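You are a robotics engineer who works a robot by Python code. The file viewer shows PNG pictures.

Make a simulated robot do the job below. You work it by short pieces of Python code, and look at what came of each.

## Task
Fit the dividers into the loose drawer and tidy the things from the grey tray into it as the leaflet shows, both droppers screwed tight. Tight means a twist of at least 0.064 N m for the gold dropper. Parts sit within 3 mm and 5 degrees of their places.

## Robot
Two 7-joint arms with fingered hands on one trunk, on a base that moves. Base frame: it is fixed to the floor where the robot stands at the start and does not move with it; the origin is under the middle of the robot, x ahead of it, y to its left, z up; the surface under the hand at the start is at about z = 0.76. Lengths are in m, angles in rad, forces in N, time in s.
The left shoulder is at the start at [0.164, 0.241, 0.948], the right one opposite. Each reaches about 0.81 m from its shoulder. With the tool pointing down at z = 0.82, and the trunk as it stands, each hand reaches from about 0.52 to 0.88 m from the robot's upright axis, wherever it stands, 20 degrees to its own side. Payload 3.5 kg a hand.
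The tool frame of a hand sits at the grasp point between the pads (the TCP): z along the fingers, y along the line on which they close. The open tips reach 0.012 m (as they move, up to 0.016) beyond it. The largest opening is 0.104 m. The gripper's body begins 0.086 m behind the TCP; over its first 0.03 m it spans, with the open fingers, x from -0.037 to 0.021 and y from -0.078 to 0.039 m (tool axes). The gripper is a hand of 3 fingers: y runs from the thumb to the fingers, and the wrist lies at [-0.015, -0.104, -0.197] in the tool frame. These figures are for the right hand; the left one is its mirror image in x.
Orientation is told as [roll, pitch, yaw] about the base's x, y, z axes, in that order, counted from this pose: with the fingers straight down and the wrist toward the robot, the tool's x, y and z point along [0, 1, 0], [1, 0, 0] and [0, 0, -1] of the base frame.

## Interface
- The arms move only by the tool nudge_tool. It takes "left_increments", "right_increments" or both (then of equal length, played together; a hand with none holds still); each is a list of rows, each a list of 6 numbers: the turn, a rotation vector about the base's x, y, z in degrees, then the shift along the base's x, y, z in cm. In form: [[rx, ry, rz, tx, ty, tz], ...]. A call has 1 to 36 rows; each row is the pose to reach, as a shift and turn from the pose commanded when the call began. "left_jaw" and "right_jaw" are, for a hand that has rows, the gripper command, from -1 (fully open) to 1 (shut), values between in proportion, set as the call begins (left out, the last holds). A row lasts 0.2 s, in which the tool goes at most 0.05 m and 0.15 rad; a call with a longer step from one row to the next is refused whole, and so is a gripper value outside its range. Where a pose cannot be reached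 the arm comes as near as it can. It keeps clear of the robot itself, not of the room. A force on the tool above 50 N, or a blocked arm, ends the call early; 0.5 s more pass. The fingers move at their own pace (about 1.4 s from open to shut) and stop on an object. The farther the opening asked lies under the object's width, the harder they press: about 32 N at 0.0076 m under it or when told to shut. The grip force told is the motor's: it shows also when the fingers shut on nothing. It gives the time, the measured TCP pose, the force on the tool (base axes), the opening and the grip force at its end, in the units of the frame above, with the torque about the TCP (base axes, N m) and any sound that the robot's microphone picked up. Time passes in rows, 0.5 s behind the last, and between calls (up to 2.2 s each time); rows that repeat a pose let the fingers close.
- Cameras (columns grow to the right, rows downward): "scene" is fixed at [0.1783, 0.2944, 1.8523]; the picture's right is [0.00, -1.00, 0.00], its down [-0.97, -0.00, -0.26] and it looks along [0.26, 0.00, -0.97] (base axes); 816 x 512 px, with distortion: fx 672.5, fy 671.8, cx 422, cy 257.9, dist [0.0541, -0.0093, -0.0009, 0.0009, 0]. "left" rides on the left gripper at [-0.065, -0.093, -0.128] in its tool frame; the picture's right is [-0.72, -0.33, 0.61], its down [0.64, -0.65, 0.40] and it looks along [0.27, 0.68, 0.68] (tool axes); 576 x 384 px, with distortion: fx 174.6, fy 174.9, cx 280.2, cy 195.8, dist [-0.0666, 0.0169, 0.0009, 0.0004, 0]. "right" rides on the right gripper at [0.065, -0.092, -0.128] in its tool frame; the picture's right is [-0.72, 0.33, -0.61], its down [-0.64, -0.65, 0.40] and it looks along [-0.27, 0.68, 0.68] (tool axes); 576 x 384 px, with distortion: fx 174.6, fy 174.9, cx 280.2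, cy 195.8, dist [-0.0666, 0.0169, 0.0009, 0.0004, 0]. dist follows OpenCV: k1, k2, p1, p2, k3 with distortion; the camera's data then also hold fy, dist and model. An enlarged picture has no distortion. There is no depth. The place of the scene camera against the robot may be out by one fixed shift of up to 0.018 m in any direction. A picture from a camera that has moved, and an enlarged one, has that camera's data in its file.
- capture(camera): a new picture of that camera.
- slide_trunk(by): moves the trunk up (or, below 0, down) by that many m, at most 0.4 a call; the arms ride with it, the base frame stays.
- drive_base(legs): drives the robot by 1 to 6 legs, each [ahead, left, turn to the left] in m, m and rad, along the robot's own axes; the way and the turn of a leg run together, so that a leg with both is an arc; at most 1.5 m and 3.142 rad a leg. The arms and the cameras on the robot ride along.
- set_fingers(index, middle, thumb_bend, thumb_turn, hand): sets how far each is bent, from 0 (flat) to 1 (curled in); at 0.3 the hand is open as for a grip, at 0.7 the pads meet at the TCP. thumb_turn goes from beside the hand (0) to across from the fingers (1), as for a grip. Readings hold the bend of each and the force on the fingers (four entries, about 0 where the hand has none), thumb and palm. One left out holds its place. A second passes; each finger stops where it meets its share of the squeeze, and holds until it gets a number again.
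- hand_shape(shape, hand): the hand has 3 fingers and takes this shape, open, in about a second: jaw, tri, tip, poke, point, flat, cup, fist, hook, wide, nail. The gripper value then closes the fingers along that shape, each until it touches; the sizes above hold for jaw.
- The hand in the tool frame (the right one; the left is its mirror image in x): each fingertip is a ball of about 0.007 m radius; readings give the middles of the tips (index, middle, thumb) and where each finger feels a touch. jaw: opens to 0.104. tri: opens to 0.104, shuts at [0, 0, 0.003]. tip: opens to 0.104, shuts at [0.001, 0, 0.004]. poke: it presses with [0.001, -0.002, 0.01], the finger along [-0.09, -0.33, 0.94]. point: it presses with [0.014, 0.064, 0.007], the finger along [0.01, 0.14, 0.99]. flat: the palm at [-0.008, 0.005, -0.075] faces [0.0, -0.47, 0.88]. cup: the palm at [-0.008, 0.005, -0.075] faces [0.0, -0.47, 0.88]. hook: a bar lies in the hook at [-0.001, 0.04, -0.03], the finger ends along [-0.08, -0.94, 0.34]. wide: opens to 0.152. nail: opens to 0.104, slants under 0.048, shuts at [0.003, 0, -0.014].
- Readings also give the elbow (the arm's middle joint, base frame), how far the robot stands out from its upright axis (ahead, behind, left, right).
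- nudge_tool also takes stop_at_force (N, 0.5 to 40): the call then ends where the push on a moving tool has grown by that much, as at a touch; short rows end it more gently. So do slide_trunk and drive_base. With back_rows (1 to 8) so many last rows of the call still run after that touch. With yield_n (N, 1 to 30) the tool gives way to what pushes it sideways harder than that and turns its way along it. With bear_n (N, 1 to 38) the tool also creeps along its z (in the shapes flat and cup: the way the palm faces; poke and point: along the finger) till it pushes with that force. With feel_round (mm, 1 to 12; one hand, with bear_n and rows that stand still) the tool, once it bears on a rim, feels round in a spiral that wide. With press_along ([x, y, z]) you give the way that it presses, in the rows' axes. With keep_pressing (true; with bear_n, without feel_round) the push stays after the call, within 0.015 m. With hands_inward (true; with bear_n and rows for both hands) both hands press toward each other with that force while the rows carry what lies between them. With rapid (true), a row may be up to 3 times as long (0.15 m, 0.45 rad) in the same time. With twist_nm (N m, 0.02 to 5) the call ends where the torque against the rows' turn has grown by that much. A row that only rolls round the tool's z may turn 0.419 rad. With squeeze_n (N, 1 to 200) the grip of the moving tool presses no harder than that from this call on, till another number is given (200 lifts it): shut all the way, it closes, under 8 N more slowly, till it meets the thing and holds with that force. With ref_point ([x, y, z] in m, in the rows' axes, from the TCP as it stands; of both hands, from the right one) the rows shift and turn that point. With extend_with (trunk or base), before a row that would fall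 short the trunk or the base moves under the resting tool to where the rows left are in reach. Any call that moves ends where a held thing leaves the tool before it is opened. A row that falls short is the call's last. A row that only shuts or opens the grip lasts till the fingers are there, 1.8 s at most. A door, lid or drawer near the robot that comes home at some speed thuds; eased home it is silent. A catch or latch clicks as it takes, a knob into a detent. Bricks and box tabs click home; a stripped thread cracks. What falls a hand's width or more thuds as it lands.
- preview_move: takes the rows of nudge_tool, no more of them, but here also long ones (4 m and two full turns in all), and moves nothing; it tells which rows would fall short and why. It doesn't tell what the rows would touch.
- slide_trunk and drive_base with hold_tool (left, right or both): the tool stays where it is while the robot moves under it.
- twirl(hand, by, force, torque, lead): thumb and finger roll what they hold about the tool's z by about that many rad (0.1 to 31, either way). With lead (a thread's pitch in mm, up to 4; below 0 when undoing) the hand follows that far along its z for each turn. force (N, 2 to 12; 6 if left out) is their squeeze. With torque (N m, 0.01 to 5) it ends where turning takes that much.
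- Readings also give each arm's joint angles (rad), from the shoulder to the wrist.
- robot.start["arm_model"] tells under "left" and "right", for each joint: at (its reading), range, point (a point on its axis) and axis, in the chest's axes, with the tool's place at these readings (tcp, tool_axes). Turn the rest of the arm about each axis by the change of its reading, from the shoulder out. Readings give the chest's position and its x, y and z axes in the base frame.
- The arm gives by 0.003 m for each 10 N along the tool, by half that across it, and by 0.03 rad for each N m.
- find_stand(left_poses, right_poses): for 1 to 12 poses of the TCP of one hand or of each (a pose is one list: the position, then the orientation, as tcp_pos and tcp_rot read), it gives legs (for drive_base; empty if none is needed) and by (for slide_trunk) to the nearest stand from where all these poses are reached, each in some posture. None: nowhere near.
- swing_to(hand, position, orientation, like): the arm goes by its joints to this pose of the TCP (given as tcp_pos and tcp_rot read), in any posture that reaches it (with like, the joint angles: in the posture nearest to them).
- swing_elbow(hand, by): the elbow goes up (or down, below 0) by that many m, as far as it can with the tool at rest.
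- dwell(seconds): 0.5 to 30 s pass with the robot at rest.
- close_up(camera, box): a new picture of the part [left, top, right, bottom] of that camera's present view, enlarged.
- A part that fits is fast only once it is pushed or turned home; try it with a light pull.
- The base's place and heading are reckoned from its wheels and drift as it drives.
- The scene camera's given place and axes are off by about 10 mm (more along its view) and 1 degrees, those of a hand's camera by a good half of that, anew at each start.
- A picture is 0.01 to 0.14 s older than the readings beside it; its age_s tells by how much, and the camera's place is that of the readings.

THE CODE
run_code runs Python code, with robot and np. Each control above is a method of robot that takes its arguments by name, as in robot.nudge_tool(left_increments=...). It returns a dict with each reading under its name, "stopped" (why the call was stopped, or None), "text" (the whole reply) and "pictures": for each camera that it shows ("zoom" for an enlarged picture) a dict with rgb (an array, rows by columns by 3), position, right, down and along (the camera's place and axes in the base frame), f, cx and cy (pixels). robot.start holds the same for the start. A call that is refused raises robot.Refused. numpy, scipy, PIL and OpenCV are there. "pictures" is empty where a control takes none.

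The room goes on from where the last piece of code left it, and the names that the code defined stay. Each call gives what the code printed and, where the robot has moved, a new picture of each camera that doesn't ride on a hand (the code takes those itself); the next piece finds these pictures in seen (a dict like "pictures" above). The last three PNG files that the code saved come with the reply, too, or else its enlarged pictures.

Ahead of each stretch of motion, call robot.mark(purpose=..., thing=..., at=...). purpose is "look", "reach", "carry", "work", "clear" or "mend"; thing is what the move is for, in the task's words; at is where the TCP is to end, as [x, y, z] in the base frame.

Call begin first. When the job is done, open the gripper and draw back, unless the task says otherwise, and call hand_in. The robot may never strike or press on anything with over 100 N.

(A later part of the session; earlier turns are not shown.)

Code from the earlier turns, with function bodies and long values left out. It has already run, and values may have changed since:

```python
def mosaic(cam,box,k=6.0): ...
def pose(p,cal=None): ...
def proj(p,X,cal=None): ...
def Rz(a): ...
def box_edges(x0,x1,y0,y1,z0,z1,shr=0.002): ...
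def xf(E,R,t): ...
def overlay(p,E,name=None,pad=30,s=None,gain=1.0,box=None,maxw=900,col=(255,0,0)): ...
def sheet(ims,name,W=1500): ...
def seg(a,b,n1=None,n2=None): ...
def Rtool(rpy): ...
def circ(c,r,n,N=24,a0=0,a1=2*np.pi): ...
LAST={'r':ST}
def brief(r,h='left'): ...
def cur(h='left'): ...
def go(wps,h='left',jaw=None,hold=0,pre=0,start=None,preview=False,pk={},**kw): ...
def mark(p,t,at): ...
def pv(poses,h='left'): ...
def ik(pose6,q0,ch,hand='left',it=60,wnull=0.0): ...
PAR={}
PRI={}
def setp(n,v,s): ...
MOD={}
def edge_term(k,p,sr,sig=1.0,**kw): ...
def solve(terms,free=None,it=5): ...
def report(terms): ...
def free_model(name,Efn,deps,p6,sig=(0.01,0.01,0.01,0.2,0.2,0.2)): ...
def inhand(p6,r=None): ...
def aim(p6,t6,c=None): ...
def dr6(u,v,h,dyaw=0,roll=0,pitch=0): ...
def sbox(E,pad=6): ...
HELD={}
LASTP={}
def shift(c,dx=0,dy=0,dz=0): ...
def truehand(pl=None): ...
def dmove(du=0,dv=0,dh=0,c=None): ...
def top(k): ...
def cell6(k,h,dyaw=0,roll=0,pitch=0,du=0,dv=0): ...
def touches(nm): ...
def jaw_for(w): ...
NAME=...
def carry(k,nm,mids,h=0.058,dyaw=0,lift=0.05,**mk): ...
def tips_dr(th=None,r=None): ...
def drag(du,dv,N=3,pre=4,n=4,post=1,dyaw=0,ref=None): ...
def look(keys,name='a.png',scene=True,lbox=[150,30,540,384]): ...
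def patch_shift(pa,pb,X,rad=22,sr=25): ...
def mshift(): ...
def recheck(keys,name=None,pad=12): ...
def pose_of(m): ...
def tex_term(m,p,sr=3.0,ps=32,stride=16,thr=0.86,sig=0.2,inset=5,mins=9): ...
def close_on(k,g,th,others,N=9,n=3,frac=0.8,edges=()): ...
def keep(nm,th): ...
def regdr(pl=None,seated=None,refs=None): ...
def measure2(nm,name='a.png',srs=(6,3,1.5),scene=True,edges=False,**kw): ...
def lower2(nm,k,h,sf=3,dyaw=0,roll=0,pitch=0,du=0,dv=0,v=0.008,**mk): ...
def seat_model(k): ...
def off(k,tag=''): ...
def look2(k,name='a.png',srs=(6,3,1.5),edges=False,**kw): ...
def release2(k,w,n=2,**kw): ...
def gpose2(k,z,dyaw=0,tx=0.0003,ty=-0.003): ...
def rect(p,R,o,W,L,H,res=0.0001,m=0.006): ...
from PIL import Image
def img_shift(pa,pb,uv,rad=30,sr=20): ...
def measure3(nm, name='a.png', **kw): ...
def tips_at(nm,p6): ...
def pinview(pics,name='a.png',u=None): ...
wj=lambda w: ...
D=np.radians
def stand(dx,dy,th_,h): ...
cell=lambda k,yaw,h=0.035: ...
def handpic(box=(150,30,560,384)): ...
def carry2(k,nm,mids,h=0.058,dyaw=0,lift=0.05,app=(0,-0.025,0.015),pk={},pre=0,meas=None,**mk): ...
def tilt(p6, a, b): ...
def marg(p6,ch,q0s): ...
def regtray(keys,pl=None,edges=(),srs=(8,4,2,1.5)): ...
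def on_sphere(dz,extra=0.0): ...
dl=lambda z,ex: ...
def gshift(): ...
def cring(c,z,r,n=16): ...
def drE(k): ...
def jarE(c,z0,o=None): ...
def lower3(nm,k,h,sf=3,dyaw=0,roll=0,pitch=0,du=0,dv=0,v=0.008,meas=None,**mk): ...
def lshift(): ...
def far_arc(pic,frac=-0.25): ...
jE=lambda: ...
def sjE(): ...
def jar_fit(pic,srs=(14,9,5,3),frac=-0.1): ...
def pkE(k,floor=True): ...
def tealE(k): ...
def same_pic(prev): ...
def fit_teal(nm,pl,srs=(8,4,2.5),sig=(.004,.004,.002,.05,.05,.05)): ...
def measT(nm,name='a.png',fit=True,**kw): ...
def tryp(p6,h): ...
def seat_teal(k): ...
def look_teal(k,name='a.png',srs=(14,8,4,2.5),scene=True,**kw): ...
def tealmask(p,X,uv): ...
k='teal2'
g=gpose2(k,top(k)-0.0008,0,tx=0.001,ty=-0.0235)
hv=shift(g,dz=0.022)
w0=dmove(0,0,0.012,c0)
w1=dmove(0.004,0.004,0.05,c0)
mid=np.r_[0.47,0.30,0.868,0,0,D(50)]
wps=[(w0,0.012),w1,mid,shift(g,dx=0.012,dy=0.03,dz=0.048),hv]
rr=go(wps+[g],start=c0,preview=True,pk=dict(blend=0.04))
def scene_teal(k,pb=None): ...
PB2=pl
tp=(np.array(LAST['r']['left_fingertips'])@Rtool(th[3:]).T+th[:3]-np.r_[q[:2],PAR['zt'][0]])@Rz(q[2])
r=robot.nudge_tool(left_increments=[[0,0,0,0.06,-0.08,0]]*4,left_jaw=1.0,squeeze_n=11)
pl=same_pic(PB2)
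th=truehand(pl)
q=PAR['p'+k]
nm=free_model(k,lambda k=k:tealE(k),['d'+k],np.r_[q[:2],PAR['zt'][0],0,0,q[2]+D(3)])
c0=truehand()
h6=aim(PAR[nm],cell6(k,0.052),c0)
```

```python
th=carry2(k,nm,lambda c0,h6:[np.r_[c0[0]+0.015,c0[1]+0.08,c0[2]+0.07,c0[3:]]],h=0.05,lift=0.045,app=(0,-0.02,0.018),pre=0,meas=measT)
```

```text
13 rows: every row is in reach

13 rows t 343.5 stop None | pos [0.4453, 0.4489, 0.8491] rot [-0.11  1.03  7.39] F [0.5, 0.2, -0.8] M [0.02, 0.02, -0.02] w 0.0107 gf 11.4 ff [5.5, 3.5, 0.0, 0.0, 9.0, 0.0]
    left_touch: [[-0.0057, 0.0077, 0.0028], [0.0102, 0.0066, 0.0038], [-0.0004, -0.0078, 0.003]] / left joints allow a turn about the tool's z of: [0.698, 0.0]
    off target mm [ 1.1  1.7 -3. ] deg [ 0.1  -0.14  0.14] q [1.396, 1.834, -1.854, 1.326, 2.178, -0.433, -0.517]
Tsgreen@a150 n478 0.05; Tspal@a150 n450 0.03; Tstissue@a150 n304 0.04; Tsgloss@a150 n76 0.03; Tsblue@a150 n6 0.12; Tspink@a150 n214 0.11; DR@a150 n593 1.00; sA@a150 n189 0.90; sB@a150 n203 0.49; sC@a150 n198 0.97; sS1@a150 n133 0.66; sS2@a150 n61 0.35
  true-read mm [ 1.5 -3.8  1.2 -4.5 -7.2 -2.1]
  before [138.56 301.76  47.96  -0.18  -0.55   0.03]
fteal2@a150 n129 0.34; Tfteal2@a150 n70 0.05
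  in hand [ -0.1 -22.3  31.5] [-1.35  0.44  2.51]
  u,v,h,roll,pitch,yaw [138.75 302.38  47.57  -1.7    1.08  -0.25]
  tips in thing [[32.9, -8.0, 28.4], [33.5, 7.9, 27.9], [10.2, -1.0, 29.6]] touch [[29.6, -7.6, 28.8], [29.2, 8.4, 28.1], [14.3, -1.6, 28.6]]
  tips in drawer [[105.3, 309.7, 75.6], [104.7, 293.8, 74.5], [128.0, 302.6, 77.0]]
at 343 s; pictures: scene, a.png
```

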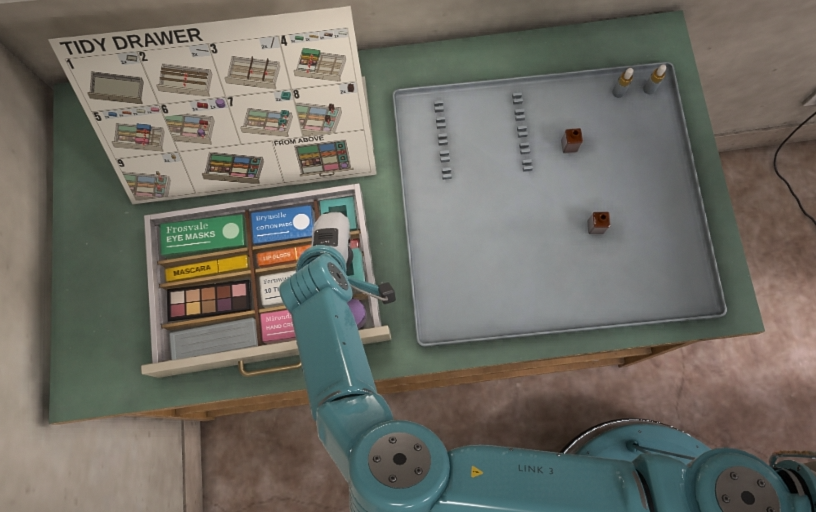

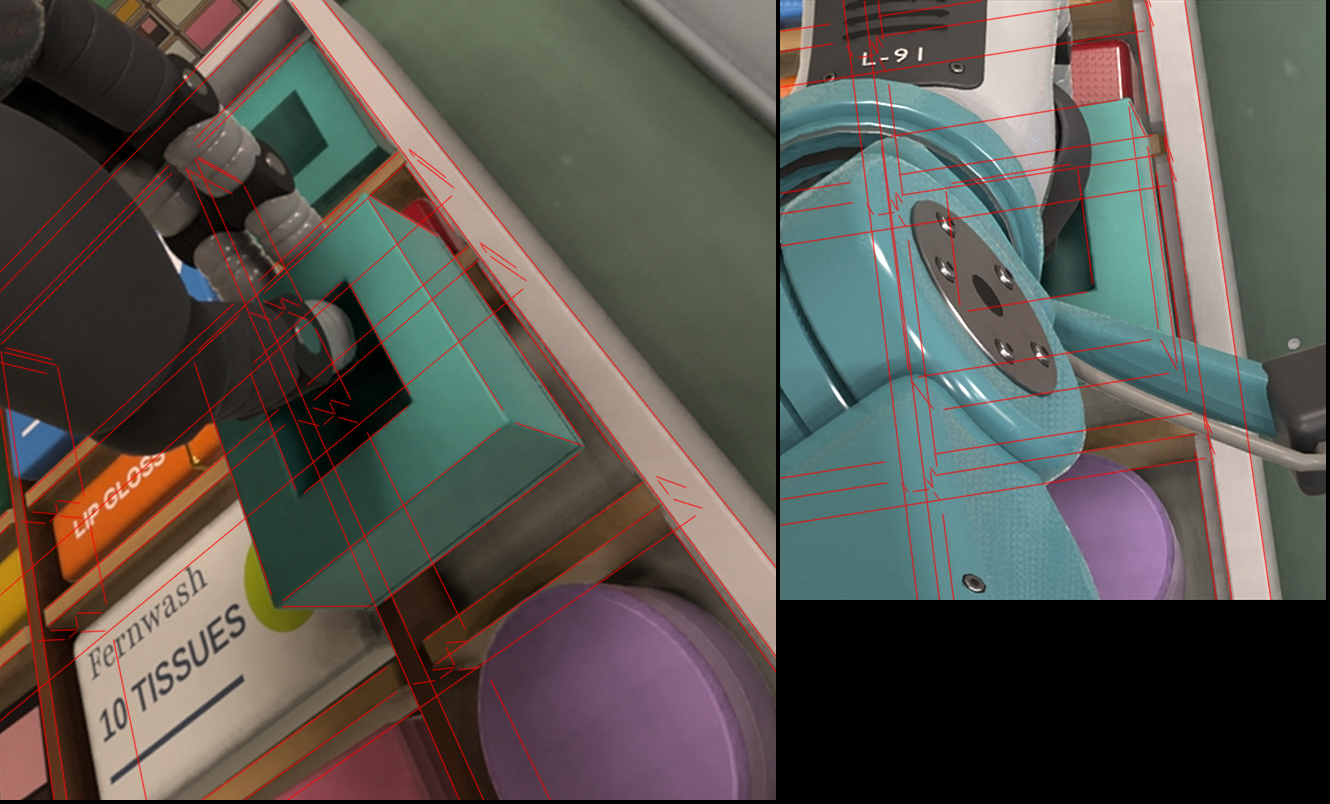

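```python
pl=LASTP['l']; sv=PAR['sjar'].copy()
for JH in (0.037,0.0375): print(JH); jar_fit(pl,frac=-0.3)
overlay(pl,sjE()+MOD['sC'][1]()+MOD['DR'][1](),'a.png',box=[max(0,proj(pl,np.array([dr6(*PAR['sjar'],JH)[:3]]))[0][0]-330),pl['rgb'].shape[0]-620,min(pl['rgb'].shape[1],proj(pl,np.array([dr6(*PAR['sjar'],JH)[:3]]))[0][0]+380),pl['rgb'].shape[0]],maxw=1100,gain=1.5);
```

```text
0.037
ajar@a150 n47 0.36
  jar off (left): du -1.9 dv 0.1
0.0375
ajar@a150 n48 0.32
  jar off (left): du -1.9 dv 0.3
at 343 s; pictures: a.png
```

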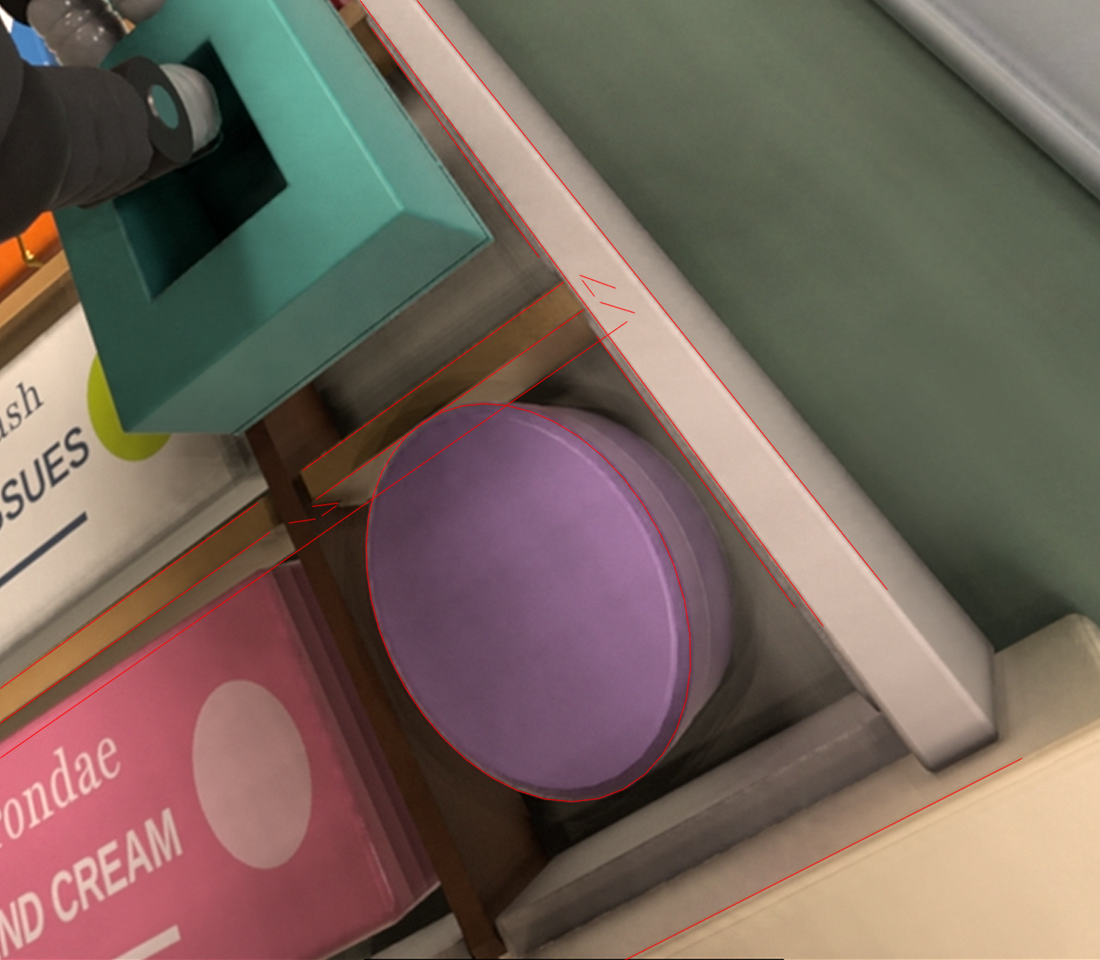

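```python
JH=0.0373
El=[seg(dr6(u,0.272,0.0311)[:3],dr6(u,0.329,0.0311)[:3]) for u in (0.2304,0.2347)]
im1=overlay(pl,El,pad=120,maxw=700,gain=2.0); Image.fromarray(im1).save('b.png')
r=lower3(nm,k,0.033,meas=measT)
```

```text
3 rows: every row is in reach

3 rows t 344.5 stop None | pos [0.4412, 0.4511, 0.8362] rot [1.43 0.23 7.39] F [-1.2, -0.1, -0.1] M [0.01, 0.0, -0.01] w 0.0103 gf 11.0 ff [5.3, 4.4, 0.0, 0.0, 9.6, 0.0]
    left_touch: [[-0.0057, 0.0059, 0.003], [0.0098, 0.0056, 0.0045], [0.0, -0.0062, 0.003]] / left joints allow a turn about the tool's z of: [0.698, 0.0]
    off target mm [-2.4  4.1  0.1] deg [ 0.06  0.61 -0.12] q [1.396, 1.829, -1.906, 1.34, 2.185, -0.356, -0.534]
Tsgreen@a151 n464 0.05; Tspal@a151 n452 0.03; Tstissue@a151 n306 0.04; Tsgloss@a151 n56 0.05; Tspink@a151 n226 0.12; DR@a151 n573 1.06; sA@a151 n184 1.02; sB@a151 n212 0.53; sC@a151 n209 0.97; sS1@a151 n132 0.63; sS2@a151 n69 0.42
  true-read mm [ 1.3 -3.7  0.7 -0.6 -5.6 -1.2]
  before [142.14 298.43  33.9    0.04   0.29  -0.18]
fteal2@a151 n129 0.26; Tfteal2@a151 n60 0.04
  in hand [  0.3 -22.3  31.5] [-0.61 -0.33  2.82]
  u,v,h,roll,pitch,yaw [142.04 298.06  33.95   0.79  -0.49   0.11]
  tips in thing [[33.2, -8.2, 28.0], [33.3, 8.5, 27.2], [10.0, -0.7, 27.8]] touch [[28.0, -7.6, 28.2], [28.5, 7.9, 26.9], [16.2, -1.3, 28.4]]
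  tips in drawer [[109.1, 306.6, 62.1], [109.0, 289.8, 61.5], [132.3, 299.2, 61.8]]
want 141.0 299.09999999999997 hand err [-1.1  0.4  0.8  0.4  5.  -3.2]
at 344 s; pictures: scene, b.png, a.png
```

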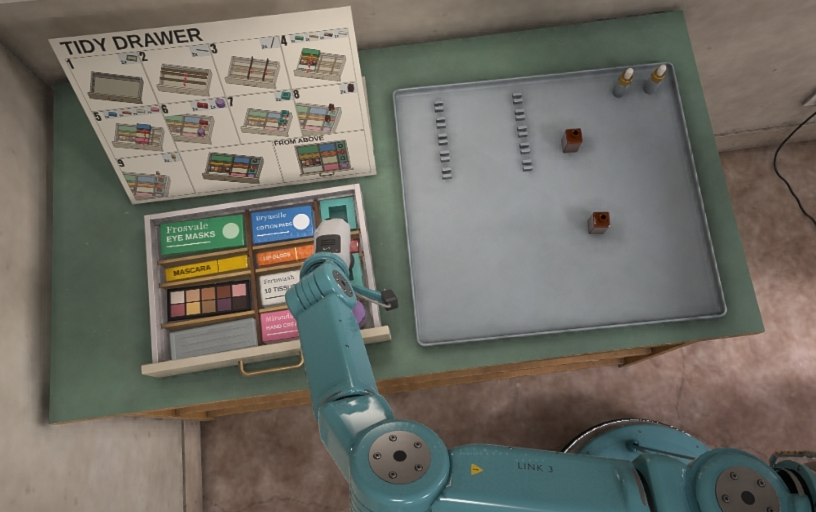

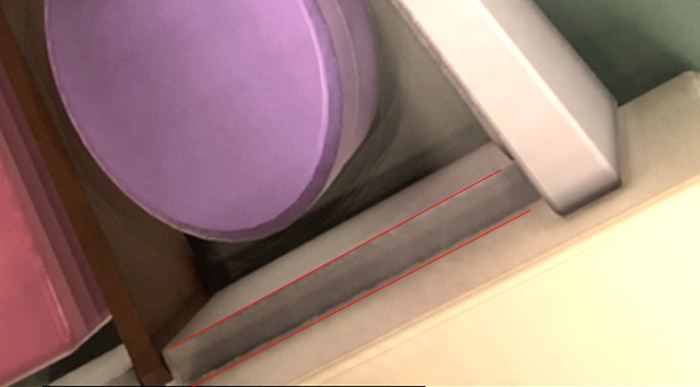

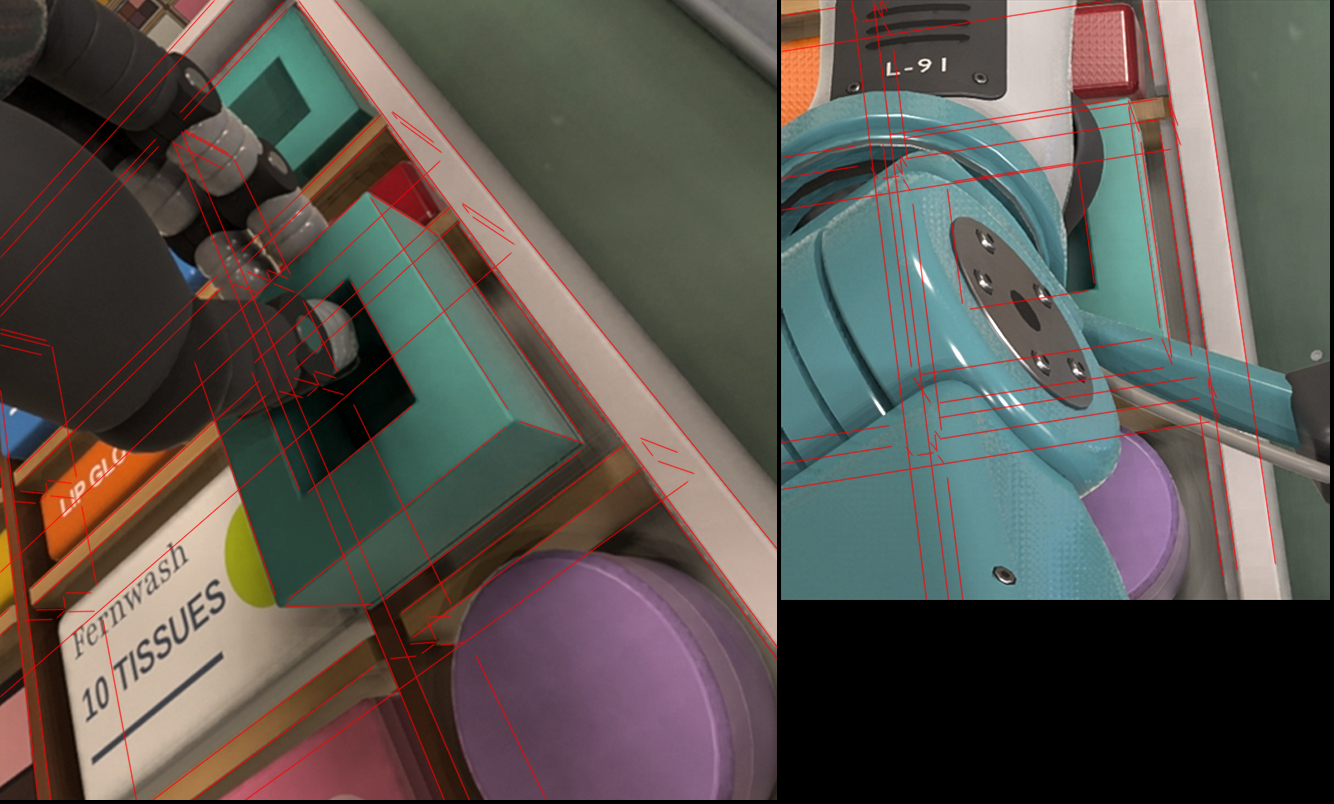

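```python
r=lower3(nm,k,0.009,du=0.0014,meas=lambda nm:measT(nm,fit=False)); print(LAST['r']['left_bend'],LAST['r']['left_fingertips'])
```

```text
4 rows: every row is in reach

4 rows t 345.9 stop None | pos [0.4411, 0.4511, 0.8095] rot [0.8  0.92 7.33] F [0.0, 0.1, -0.4] M [0.0, 0.01, -0.04] w 0.0103 gf 11.1 ff [5.3, 4.2, 0.0, 0.0, 9.6, 0.0]
    left_touch: [[-0.0063, 0.0063, 0.0028], [0.0096, 0.0067, 0.004], [0.0001, -0.0064, 0.003]] / left joints allow a turn about the tool's z of: [0.349, 0.0]
    off target mm [-1.4  4.3 -2.2] deg [0.21 0.56 0.13] q [1.497, 1.772, -2.068, 1.269, 2.342, -0.33, -0.672]
Tsgreen@a152 n452 0.06; Tspal@a152 n420 0.03; Tstissue@a152 n336 0.03; Tsgloss@a152 n72 0.05; Tsblue@a152 n6 0.24; Tspink@a152 n168 0.17; DR@a152 n371 1.12; sA@a152 n185 1.06; sB@a152 n216 0.58; sC@a152 n173 0.96; sS1@a152 n128 0.64; sS2@a152 n37 0.37
  true-read mm [ 2.1 -3.8  2.1 -2.2 -7.6  0. ]
  before [141.73 298.7    8.87   0.1    0.12   0.13]
  u,v,h,roll,pitch,yaw [141.73 298.7    8.87   0.1    0.12   0.13]
  tips in thing [[33.2, -8.2, 28.0], [33.3, 8.5, 27.2], [10.0, -0.7, 27.8]] touch [[28.4, -8.3, 28.4], [29.5, 7.6, 27.4], [16.0, -1.2, 28.4]]
  tips in drawer [[108.5, 306.9, 36.8], [108.4, 290.1, 36.0], [131.7, 299.5, 36.6]]
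want 141.0 299.09999999999997 hand err [ 0.7  0.5 -0.2  1.6  2.2  2.3]
[0.68, 0.68, 0.66, 1.0] [[-0.006, 0.0111, 0.0032], [0.0107, 0.0104, 0.0042], [0.0003, -0.0124, 0.0036]]
at 346 s; pictures: scene, a.png
```

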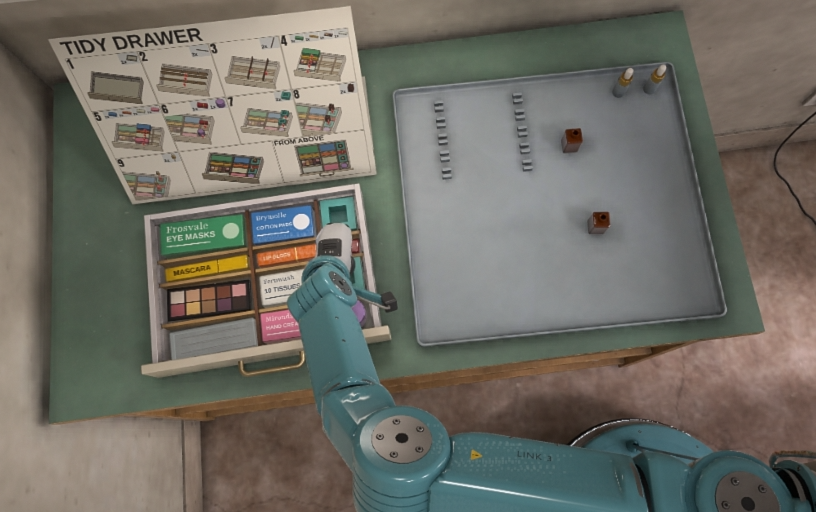

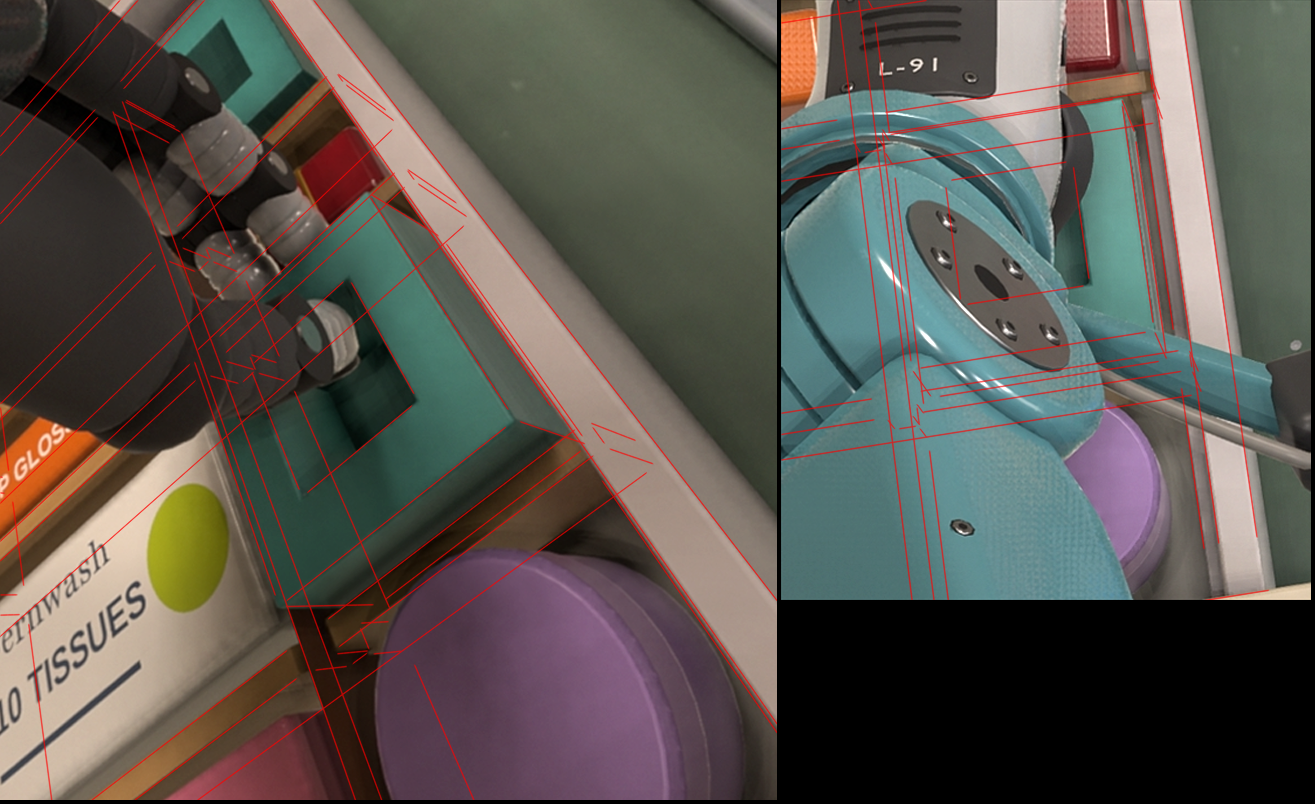

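```python
mark('clear',NAME[k],cur())
r=robot.set_fingers(index=0.678,middle=0.68,thumb_bend=0.60,hand='left'); brief(r); print(r['left_fingertips'],r['left_bend'])
seat_teal(k); th=look_teal(k,scene=False)
```

```text
t 347.1 stop None | pos [0.4409, 0.4509, 0.8096] rot [0.8  0.92 7.33] F [0.3, 0.2, 0.3] M [0.0, 0.04, 0.02] w 0.0189 gf 0.0 ff [0.1, 0.0, 0.0, 0.0, 0.1, 0.0]
    left_mean force: [0.79, 0.05, -0.37] / right_mean force: [0.16, -0.03, -0.12]
[[-0.0057, 0.0132, 0.004], [0.0107, 0.0104, 0.0042], [0.001, -0.0214, 0.0027]] [0.66, 0.67, 0.62, 1.0]
Tsgreen@a153 n446 0.07; Tspal@a153 n420 0.03; Tstissue@a153 n332 0.03; Tsgloss@a153 n50 0.05; Tspink@a153 n168 0.15; DR@a153 n366 1.16; sA@a153 n177 1.05; sB@a153 n219 0.65; sC@a153 n175 1.49; sS1@a153 n127 0.60; sS2@a153 n58 0.47
  true-read mm [ 2.  -3.7  1.9 -1.9 -7.1 -0. ]
tteal2@a153 n78 0.38
  teal2 left off: du 2.8 dv 0.5 (2.8 mm), 0.5 deg
  tips in drawer [[106.6, 306.7, 35.9], [108.7, 290.2, 35.9], [140.9, 298.4, 37.6]]
at 347 s; pictures: scene, a.png
```

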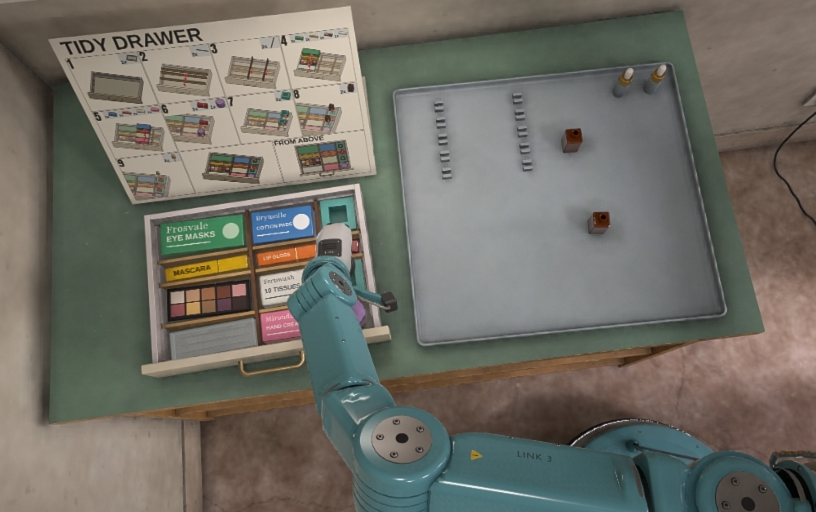

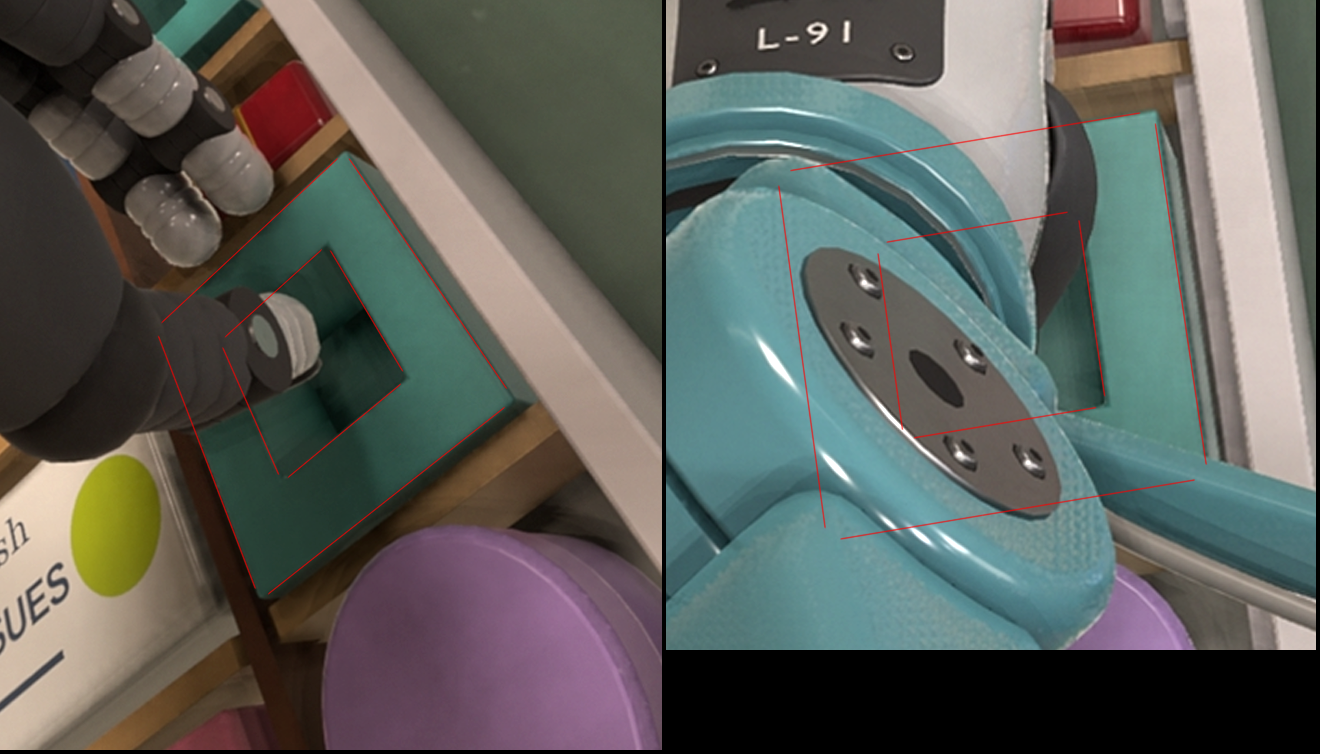

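```python
def tip_to(i,u,v,h,rot):
    t=np.array(LAST['r']['left_fingertips'][i]); return np.r_[dr6(u,v,h)[:3]-Rtool(rot)@t,rot]
def tips_at(p6): return tips_dr(p6).round(1).tolist()
c0=truehand(); rot=tilt(c0,-13,0)[3:]
w1=tip_to(2,0.139,0.2993,0.0305,rot); w2=tip_to(2,0.1335,0.299,0.0305,rot); print(tips_at(w1),tips_at(w2))
wps=[w1,(w2,0.004)]; pk=dict(v=0.02,w=0.08,blend=0.001,vend=0.002)
rr=go(wps,start=c0,pk=pk,preview=True)
print(ik(w2,LAST['r']['left_joint angles'],(np.array(LAST['r']['chest position']),np.array(LAST['r']['chest axes']).T)))
```

```text
[[105.3, 307.7, 36.6], [107.2, 291.2, 36.0], [139.0, 299.3, 30.5]] [[99.8, 307.4, 36.6], [101.7, 290.8, 36.0], [133.5, 299.0, 30.5]]
6 rows: every row is in reach

(array([ 1.9861,  1.9327, -2.4193,  1.3267,  2.5945, -0.205 , -1.1214]), np.float64(0.0001201476726930312))
at 347 s; pictures: scene
```

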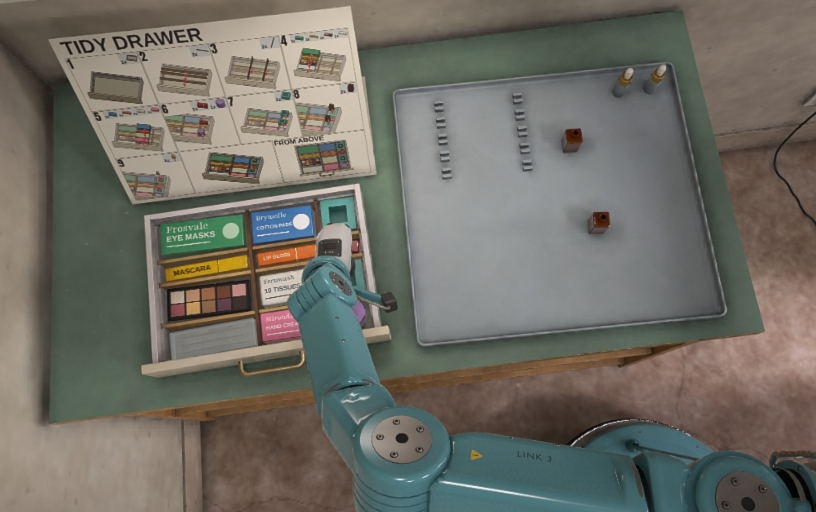

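```python
ch=(np.array(LAST['r']['chest position']),np.array(LAST['r']['chest axes']).T); qn=np.array(LAST['r']['left_joint angles'])
q0,_=ik(cur(),qn,ch); print(q0)
for a in (-6,-9):
  for b in (-4,0,4):
    for dy in (-8,0,8,16):
        rot=tilt(c0+np.r_[0,0,0,0,0,D(dy)],a,b)[3:]; w2=tip_to(2,0.1335,0.299,0.033,rot); q_,e=ik(w2+(cur()-c0),q0,ch)
        print(a,b,dy,(q_-q0).round(2),round(float(np.abs(q_-q0).max()),2),[t[2] for t in tips_at(w2)])
```

```text
[ 1.516   1.7692 -2.0923  1.259   2.3665 -0.3301 -0.6992]
-6 -4 -8 [ 0.45  0.02 -0.39 -0.16  0.41 -0.17 -0.54] 0.54 [35.4, 34.0, 33.0]
-6 -4 0 [ 0.31  0.03 -0.27 -0.06  0.32 -0.02 -0.34] 0.34 [35.4, 34.0, 33.0]
-6 -4 8 [ 0.14  0.03 -0.15  0.03  0.18  0.13 -0.06] 0.18 [35.4, 34.0, 33.0]
-6 -4 16 [-0.3  -0.    0.15  0.1  -0.02  0.3   0.36] 0.36 [35.4, 34.0, 33.0]
-6 0 -8 [ 0.37  0.04 -0.3  -0.07  0.29 -0.07 -0.48] 0.48 [34.9, 34.7, 33.0]
-6 0 0 [ 0.21  0.04 -0.19  0.02  0.18  0.08 -0.23] 0.23 [34.9, 34.7, 33.0]
-6 0 8 [-0.09  0.01  0.02  0.09 -0.02  0.23  0.15] 0.23 [34.9, 34.7, 33.0]
-6 0 16 [-0.99 -0.01  0.69  0.15 -0.    0.42  0.45] 0.99 [34.9, 34.7, 33.0]
-6 4 -8 [ 0.29  0.05 -0.23  0.01  0.18  0.03 -0.41] 0.41 [34.5, 35.3, 33.0]
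-6 4 0 [ 0.06  0.03 -0.08  0.08  0.01  0.18 -0.07] 0.18 [34.5, 35.3, 33.0]
-6 4 8 [-0.69 -0.01  0.46  0.14 -0.13  0.37  0.36] 0.69 [34.5, 35.3, 33.0]
-6 4 16 [-1.44  0.03  1.03  0.19  0.19  0.52  0.33] 1.44 [34.5, 35.3, 33.0]
-9 -4 -8 [ 0.52  0.07 -0.41 -0.14  0.42 -0.16 -0.6 ] 0.6 [37.2, 35.6, 33.0]
-9 -4 0 [ 0.4   0.08 -0.32 -0.04  0.34  0.01 -0.41] 0.41 [37.2, 35.6, 33.0]
-9 -4 8 [ 0.24  0.08 -0.22  0.05  0.22  0.17 -0.15] 0.24 [37.2, 35.6, 33.0]
-9 -4 16 [-0.15  0.02  0.03  0.13  0.06  0.35  0.24] 0.35 [37.2, 35.6, 33.0]
-9 0 -8 [ 0.46  0.09 -0.34 -0.06  0.32 -0.06 -0.56] 0.56 [36.7, 36.3, 33.0]
-9 0 0 [ 0.31  0.08 -0.25  0.04  0.23  0.1  -0.34] 0.34 [36.7, 36.3, 33.0]
-9 0 8 [ 0.06  0.05 -0.1   0.11  0.05  0.27  0.04] 0.27 [36.7, 36.3, 33.0]
-9 0 16 [-0.69 -0.    0.43  0.18  0.11  0.47  0.28] 0.69 [36.7, 36.3, 33.0]
-9 4 -8 [ 0.4   0.1  -0.29  0.02  0.21  0.03 -0.5 ] 0.5 [36.3, 37.0, 33.0]
-9 4 0 [ 0.21  0.08 -0.18  0.1   0.07  0.2  -0.19] 0.21 [36.3, 37.0, 33.0]
-9 4 8 [-0.39  0.01  0.21  0.17 -0.05  0.41  0.21] 0.41 [36.3, 37.0, 33.0]
-9 4 16 [-1.09  0.    0.75  0.22  0.27  0.56  0.16] 1.09 [36.3, 37.0, 33.0]
at 347 s; pictures: none, as the robot has not moved
```

```python
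rot=tilt(c0+np.r_[0,0,0,0,0,D(3)],-9,0)[3:]; w1=tip_to(2,0.1385,0.2993,0.033,rot); print(tips_at(w1))
mark('work',NAME[k],tip_to(2,0.1335,0.299,0.033,rot))
r=go([w1],start=c0,pk=dict(v=0.02,w=0.08,vend=0.002),stop_at_force=3)
th=look_teal(k,scene=False)
```

```text
[[104.0, 305.9, 36.7], [106.9, 289.5, 36.3], [138.5, 299.3, 33.0]]
4 rows t 348.2 stop None | pos [0.4422, 0.4498, 0.8086] rot [ 0.69 -8.14 10.08] F [0.7, -0.5, -0.3] M [0.0, -0.01, -0.02] w 0.0173 gf 0.1 ff [0.0, 0.1, 0.0, 0.0, 0.1, 0.0]
    left joints allow a turn about the tool's z of: [0.698, 0.0]
    off target mm [-2.4  2.1 -1.6] deg [-0.01  0.35 -0.14] q [1.74, 1.868, -2.278, 1.354, 2.477, -0.164, -0.862]
Tsgreen@a154 n358 0.08; Tspal@a154 n434 0.04; Tstissue@a154 n330 0.03; Tsgloss@a154 n46 0.06; Tspink@a154 n140 0.24; DR@a154 n438 1.15; sA@a154 n155 1.04; sB@a154 n215 0.76; sC@a154 n180 1.48; sS1@a154 n124 0.69; sS2@a154 n55 0.69
  true-read mm [ 2.5 -2.6  2.1 -1.6 -4.2 -2. ]
tteal2@a154 n78 0.54
  teal2 left off: du 2.9 dv 0.5 (3.0 mm), 0.6 deg
  tips in drawer [[106.1, 306.3, 36.2], [106.8, 290.1, 37.0], [138.6, 299.7, 33.4]]
at 348 s; pictures: scene, a.png
```

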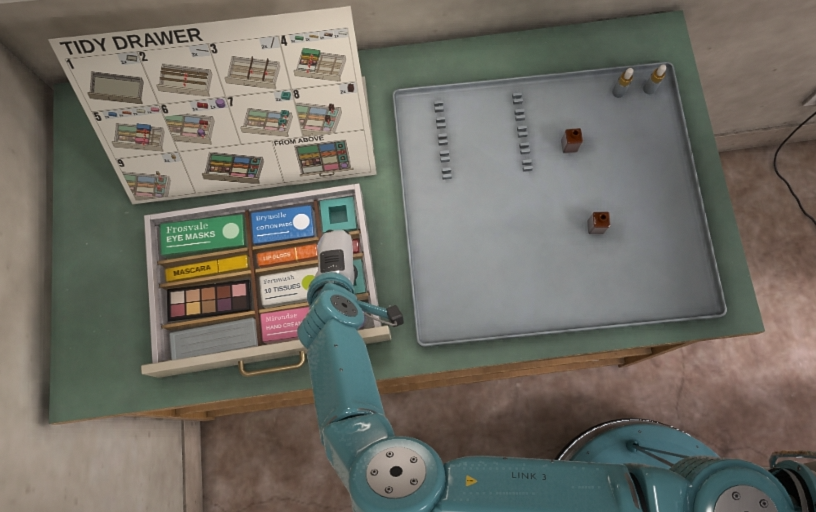

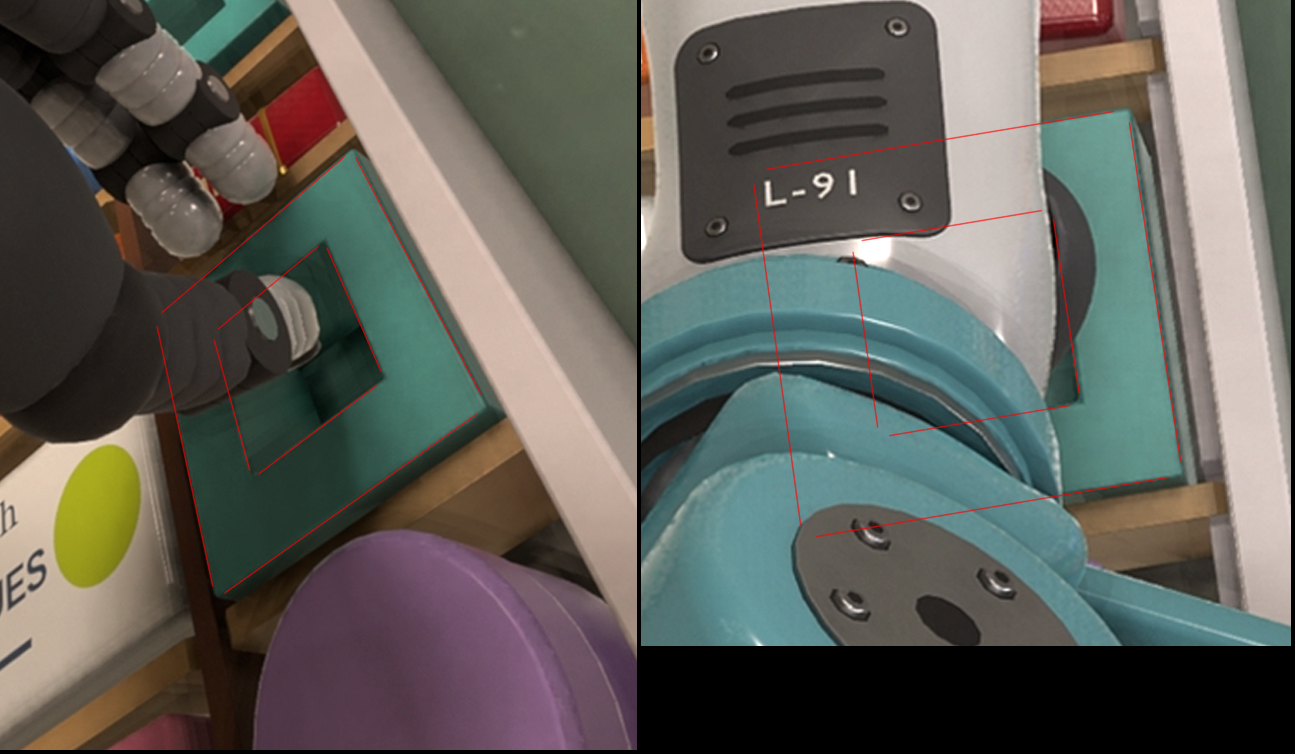

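```python
c0=truehand(); r=go([dmove(-0.0058,-0.0003,-0.0004,c0)],start=c0,pk=dict(v=0.004,vend=0.002),stop_at_force=3)
th=look_teal(k,scene=False,srs=(20,12,6,3))
```

```text
2 rows t 349.0 stop None | pos [0.447, 0.4517, 0.8085] rot [ 0.69 -8.02 10.08] F [-0.1, 0.1, -0.7] M [-0.02, -0.01, 0.04] w 0.0175 gf 0.6 ff [0.0, 0.1, 0.0, 0.0, 0.0, 0.0]
    left joints allow a turn about the tool's z of: [0.349, 0.0]
    off target mm [-3.3  3.2 -1.8] deg [0.09 0.36 0.11] q [1.754, 1.854, -2.288, 1.337, 2.48, -0.171, -0.862]
Tsgreen@a155 n362 0.07; Tspal@a155 n428 0.03; Tstissue@a155 n342 0.02; Tsgloss@a155 n56 0.07; Tspink@a155 n94 0.24; DR@a155 n430 1.11; sA@a155 n155 1.08; sB@a155 n225 0.72; sC@a155 n165 1.56; sS1@a155 n126 0.77; sS2@a155 n60 0.60
  true-read mm [ 2.2 -3.9  1.8 -1.3 -7.4 -2.5]
tteal2@a155 n74 0.41
  teal2 left off: du 1.0 dv 0.3 (1.1 mm), 1.0 deg
  tips in drawer [[101.6, 306.4, 35.9], [102.3, 290.2, 36.7], [134.0, 299.8, 33.1]]
at 349 s; pictures: scene, a.png
```

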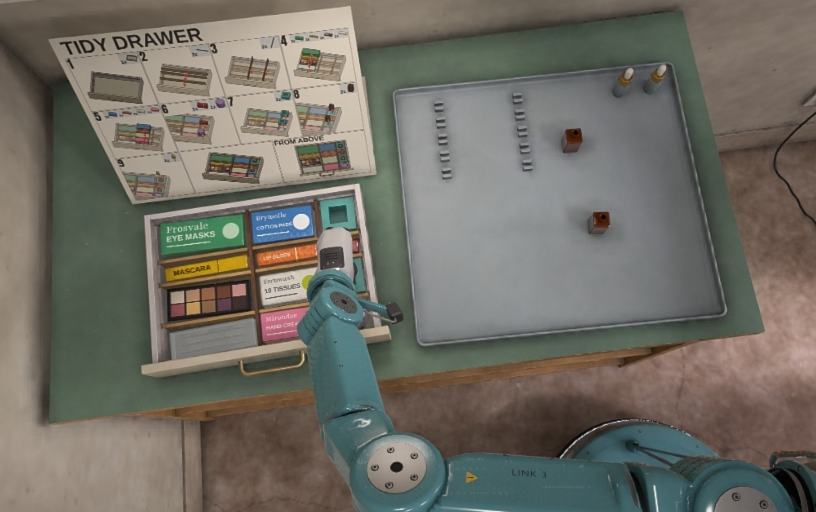

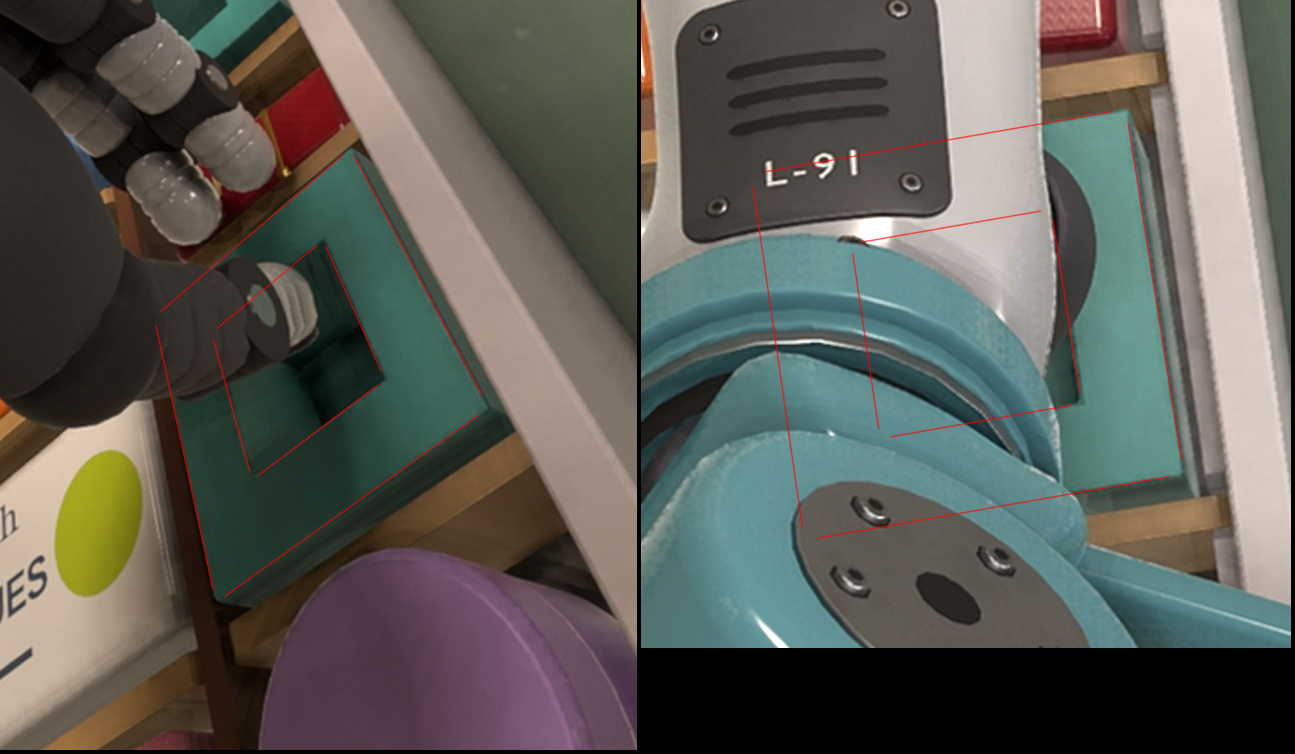

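```python
setp('dbot',[0.0262,0.042,0.002,0.007,0.054,0.0045],[.002,.003,.0006,.001,.004,.001])
def bot_local(o,bottom=True,neck=True):
    # silhouette of a rounded box + neck, seen from o (local frame); a fixed list of segments, hidden ones flagged by normals
    a,H,r,rn,Hn,rh=PAR['dbot']; E=[]; hid=np.zeros(3)
    for p0,p1,n1,n2 in box_edges(-a/2+r,a/2-r,-a/2+r,a/2-r,r,H-r,shr=0.0008):
        d=(p1-p0)/np.linalg.norm(p1-p0); v=o-(p0+p1)/2; v=v-d*(v@d); L=np.linalg.norm(v); v/=L
        s1,s2=n1@v,n2@v; n=np.cross(d,v); n*=np.sign(n@(n1+n2))
        ok=s1*s2<0 and (bottom or max(p0[2],p1[2])>H/2)
        if not bottom and abs(d[2])>0.5: p0=p0.copy(); p0[2]=H-0.013
        E.append((p0+r*n,p1+r*n,None,None) if ok else (p0,p1,hid,hid))
    if neck:
        v=o[:2]/np.linalg.norm(o[:2]); t=np.r_[-v[1],v[0],0]
        for s in (-1,1): E.append((s*rn*t+[0,0,H+0.002],s*rn*t+[0,0,Hn-0.001],None,None))
        E+=circ([0,0,Hn],rn,[0,0,1],N=16)+circ([0,0,Hn-0.0008],rh,[0,0,1],N=12)
    return E
def botmod(name,pic,deps,posefn,**kw):
    o=pose(pic)[1].copy(); R0,t0=posefn(); ol=R0.T@(o-t0)
    MOD[name]=(deps+['dbot'],lambda:xf(bot_local(ol,**kw),*posefn())); return name
trayp=lambda k:(lambda:(Rz(PAR['p'+k][2]),np.r_[PAR['p'+k][:2],PAR['zt'][0]]))
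E=MOD['bot1'][1]()+MOD['bot2'][1](); pbs=mosaic('scene',sbox(E,12))
PAR['pbot2'][2]=D(1.5)
for kk in ('bot1','bot2'): PRI['p'+kk]=(PAR['p'+kk].copy(),np.array([.005,.005,.1])); botmod('r'+kk,pbs,['p'+kk],trayp(kk))
for sr in (8,5,3,2): T_=[edge_term('r'+kk,pbs,sr,thr=1.0,step=0.002) for kk in ('bot1','bot2')]; sd=solve(T_,free=['pbot1','pbot2','dbot'])
report(T_); print(PAR['dbot']*1000,sd['dbot']*1000,PAR['pbot1'],PAR['pbot2'])
sheet([overlay(pbs,MOD['r'+kk][1](),pad=30,maxw=700,gain=1.6) for kk in ('bot1','bot2')],'a.png',W=1400)
```

```text
rbot1@scene n128 0.33; rbot2@scene n131 0.16
[26.0705 45.5379  3.0354  6.5223 56.0564  4.2341] [0.2689 0.2924 0.4726 0.0386 0.2309 0.0469] [0.6682 0.0706 0.0944] [0.5212 0.032  0.0265]
at 349 s; pictures: a.png
```

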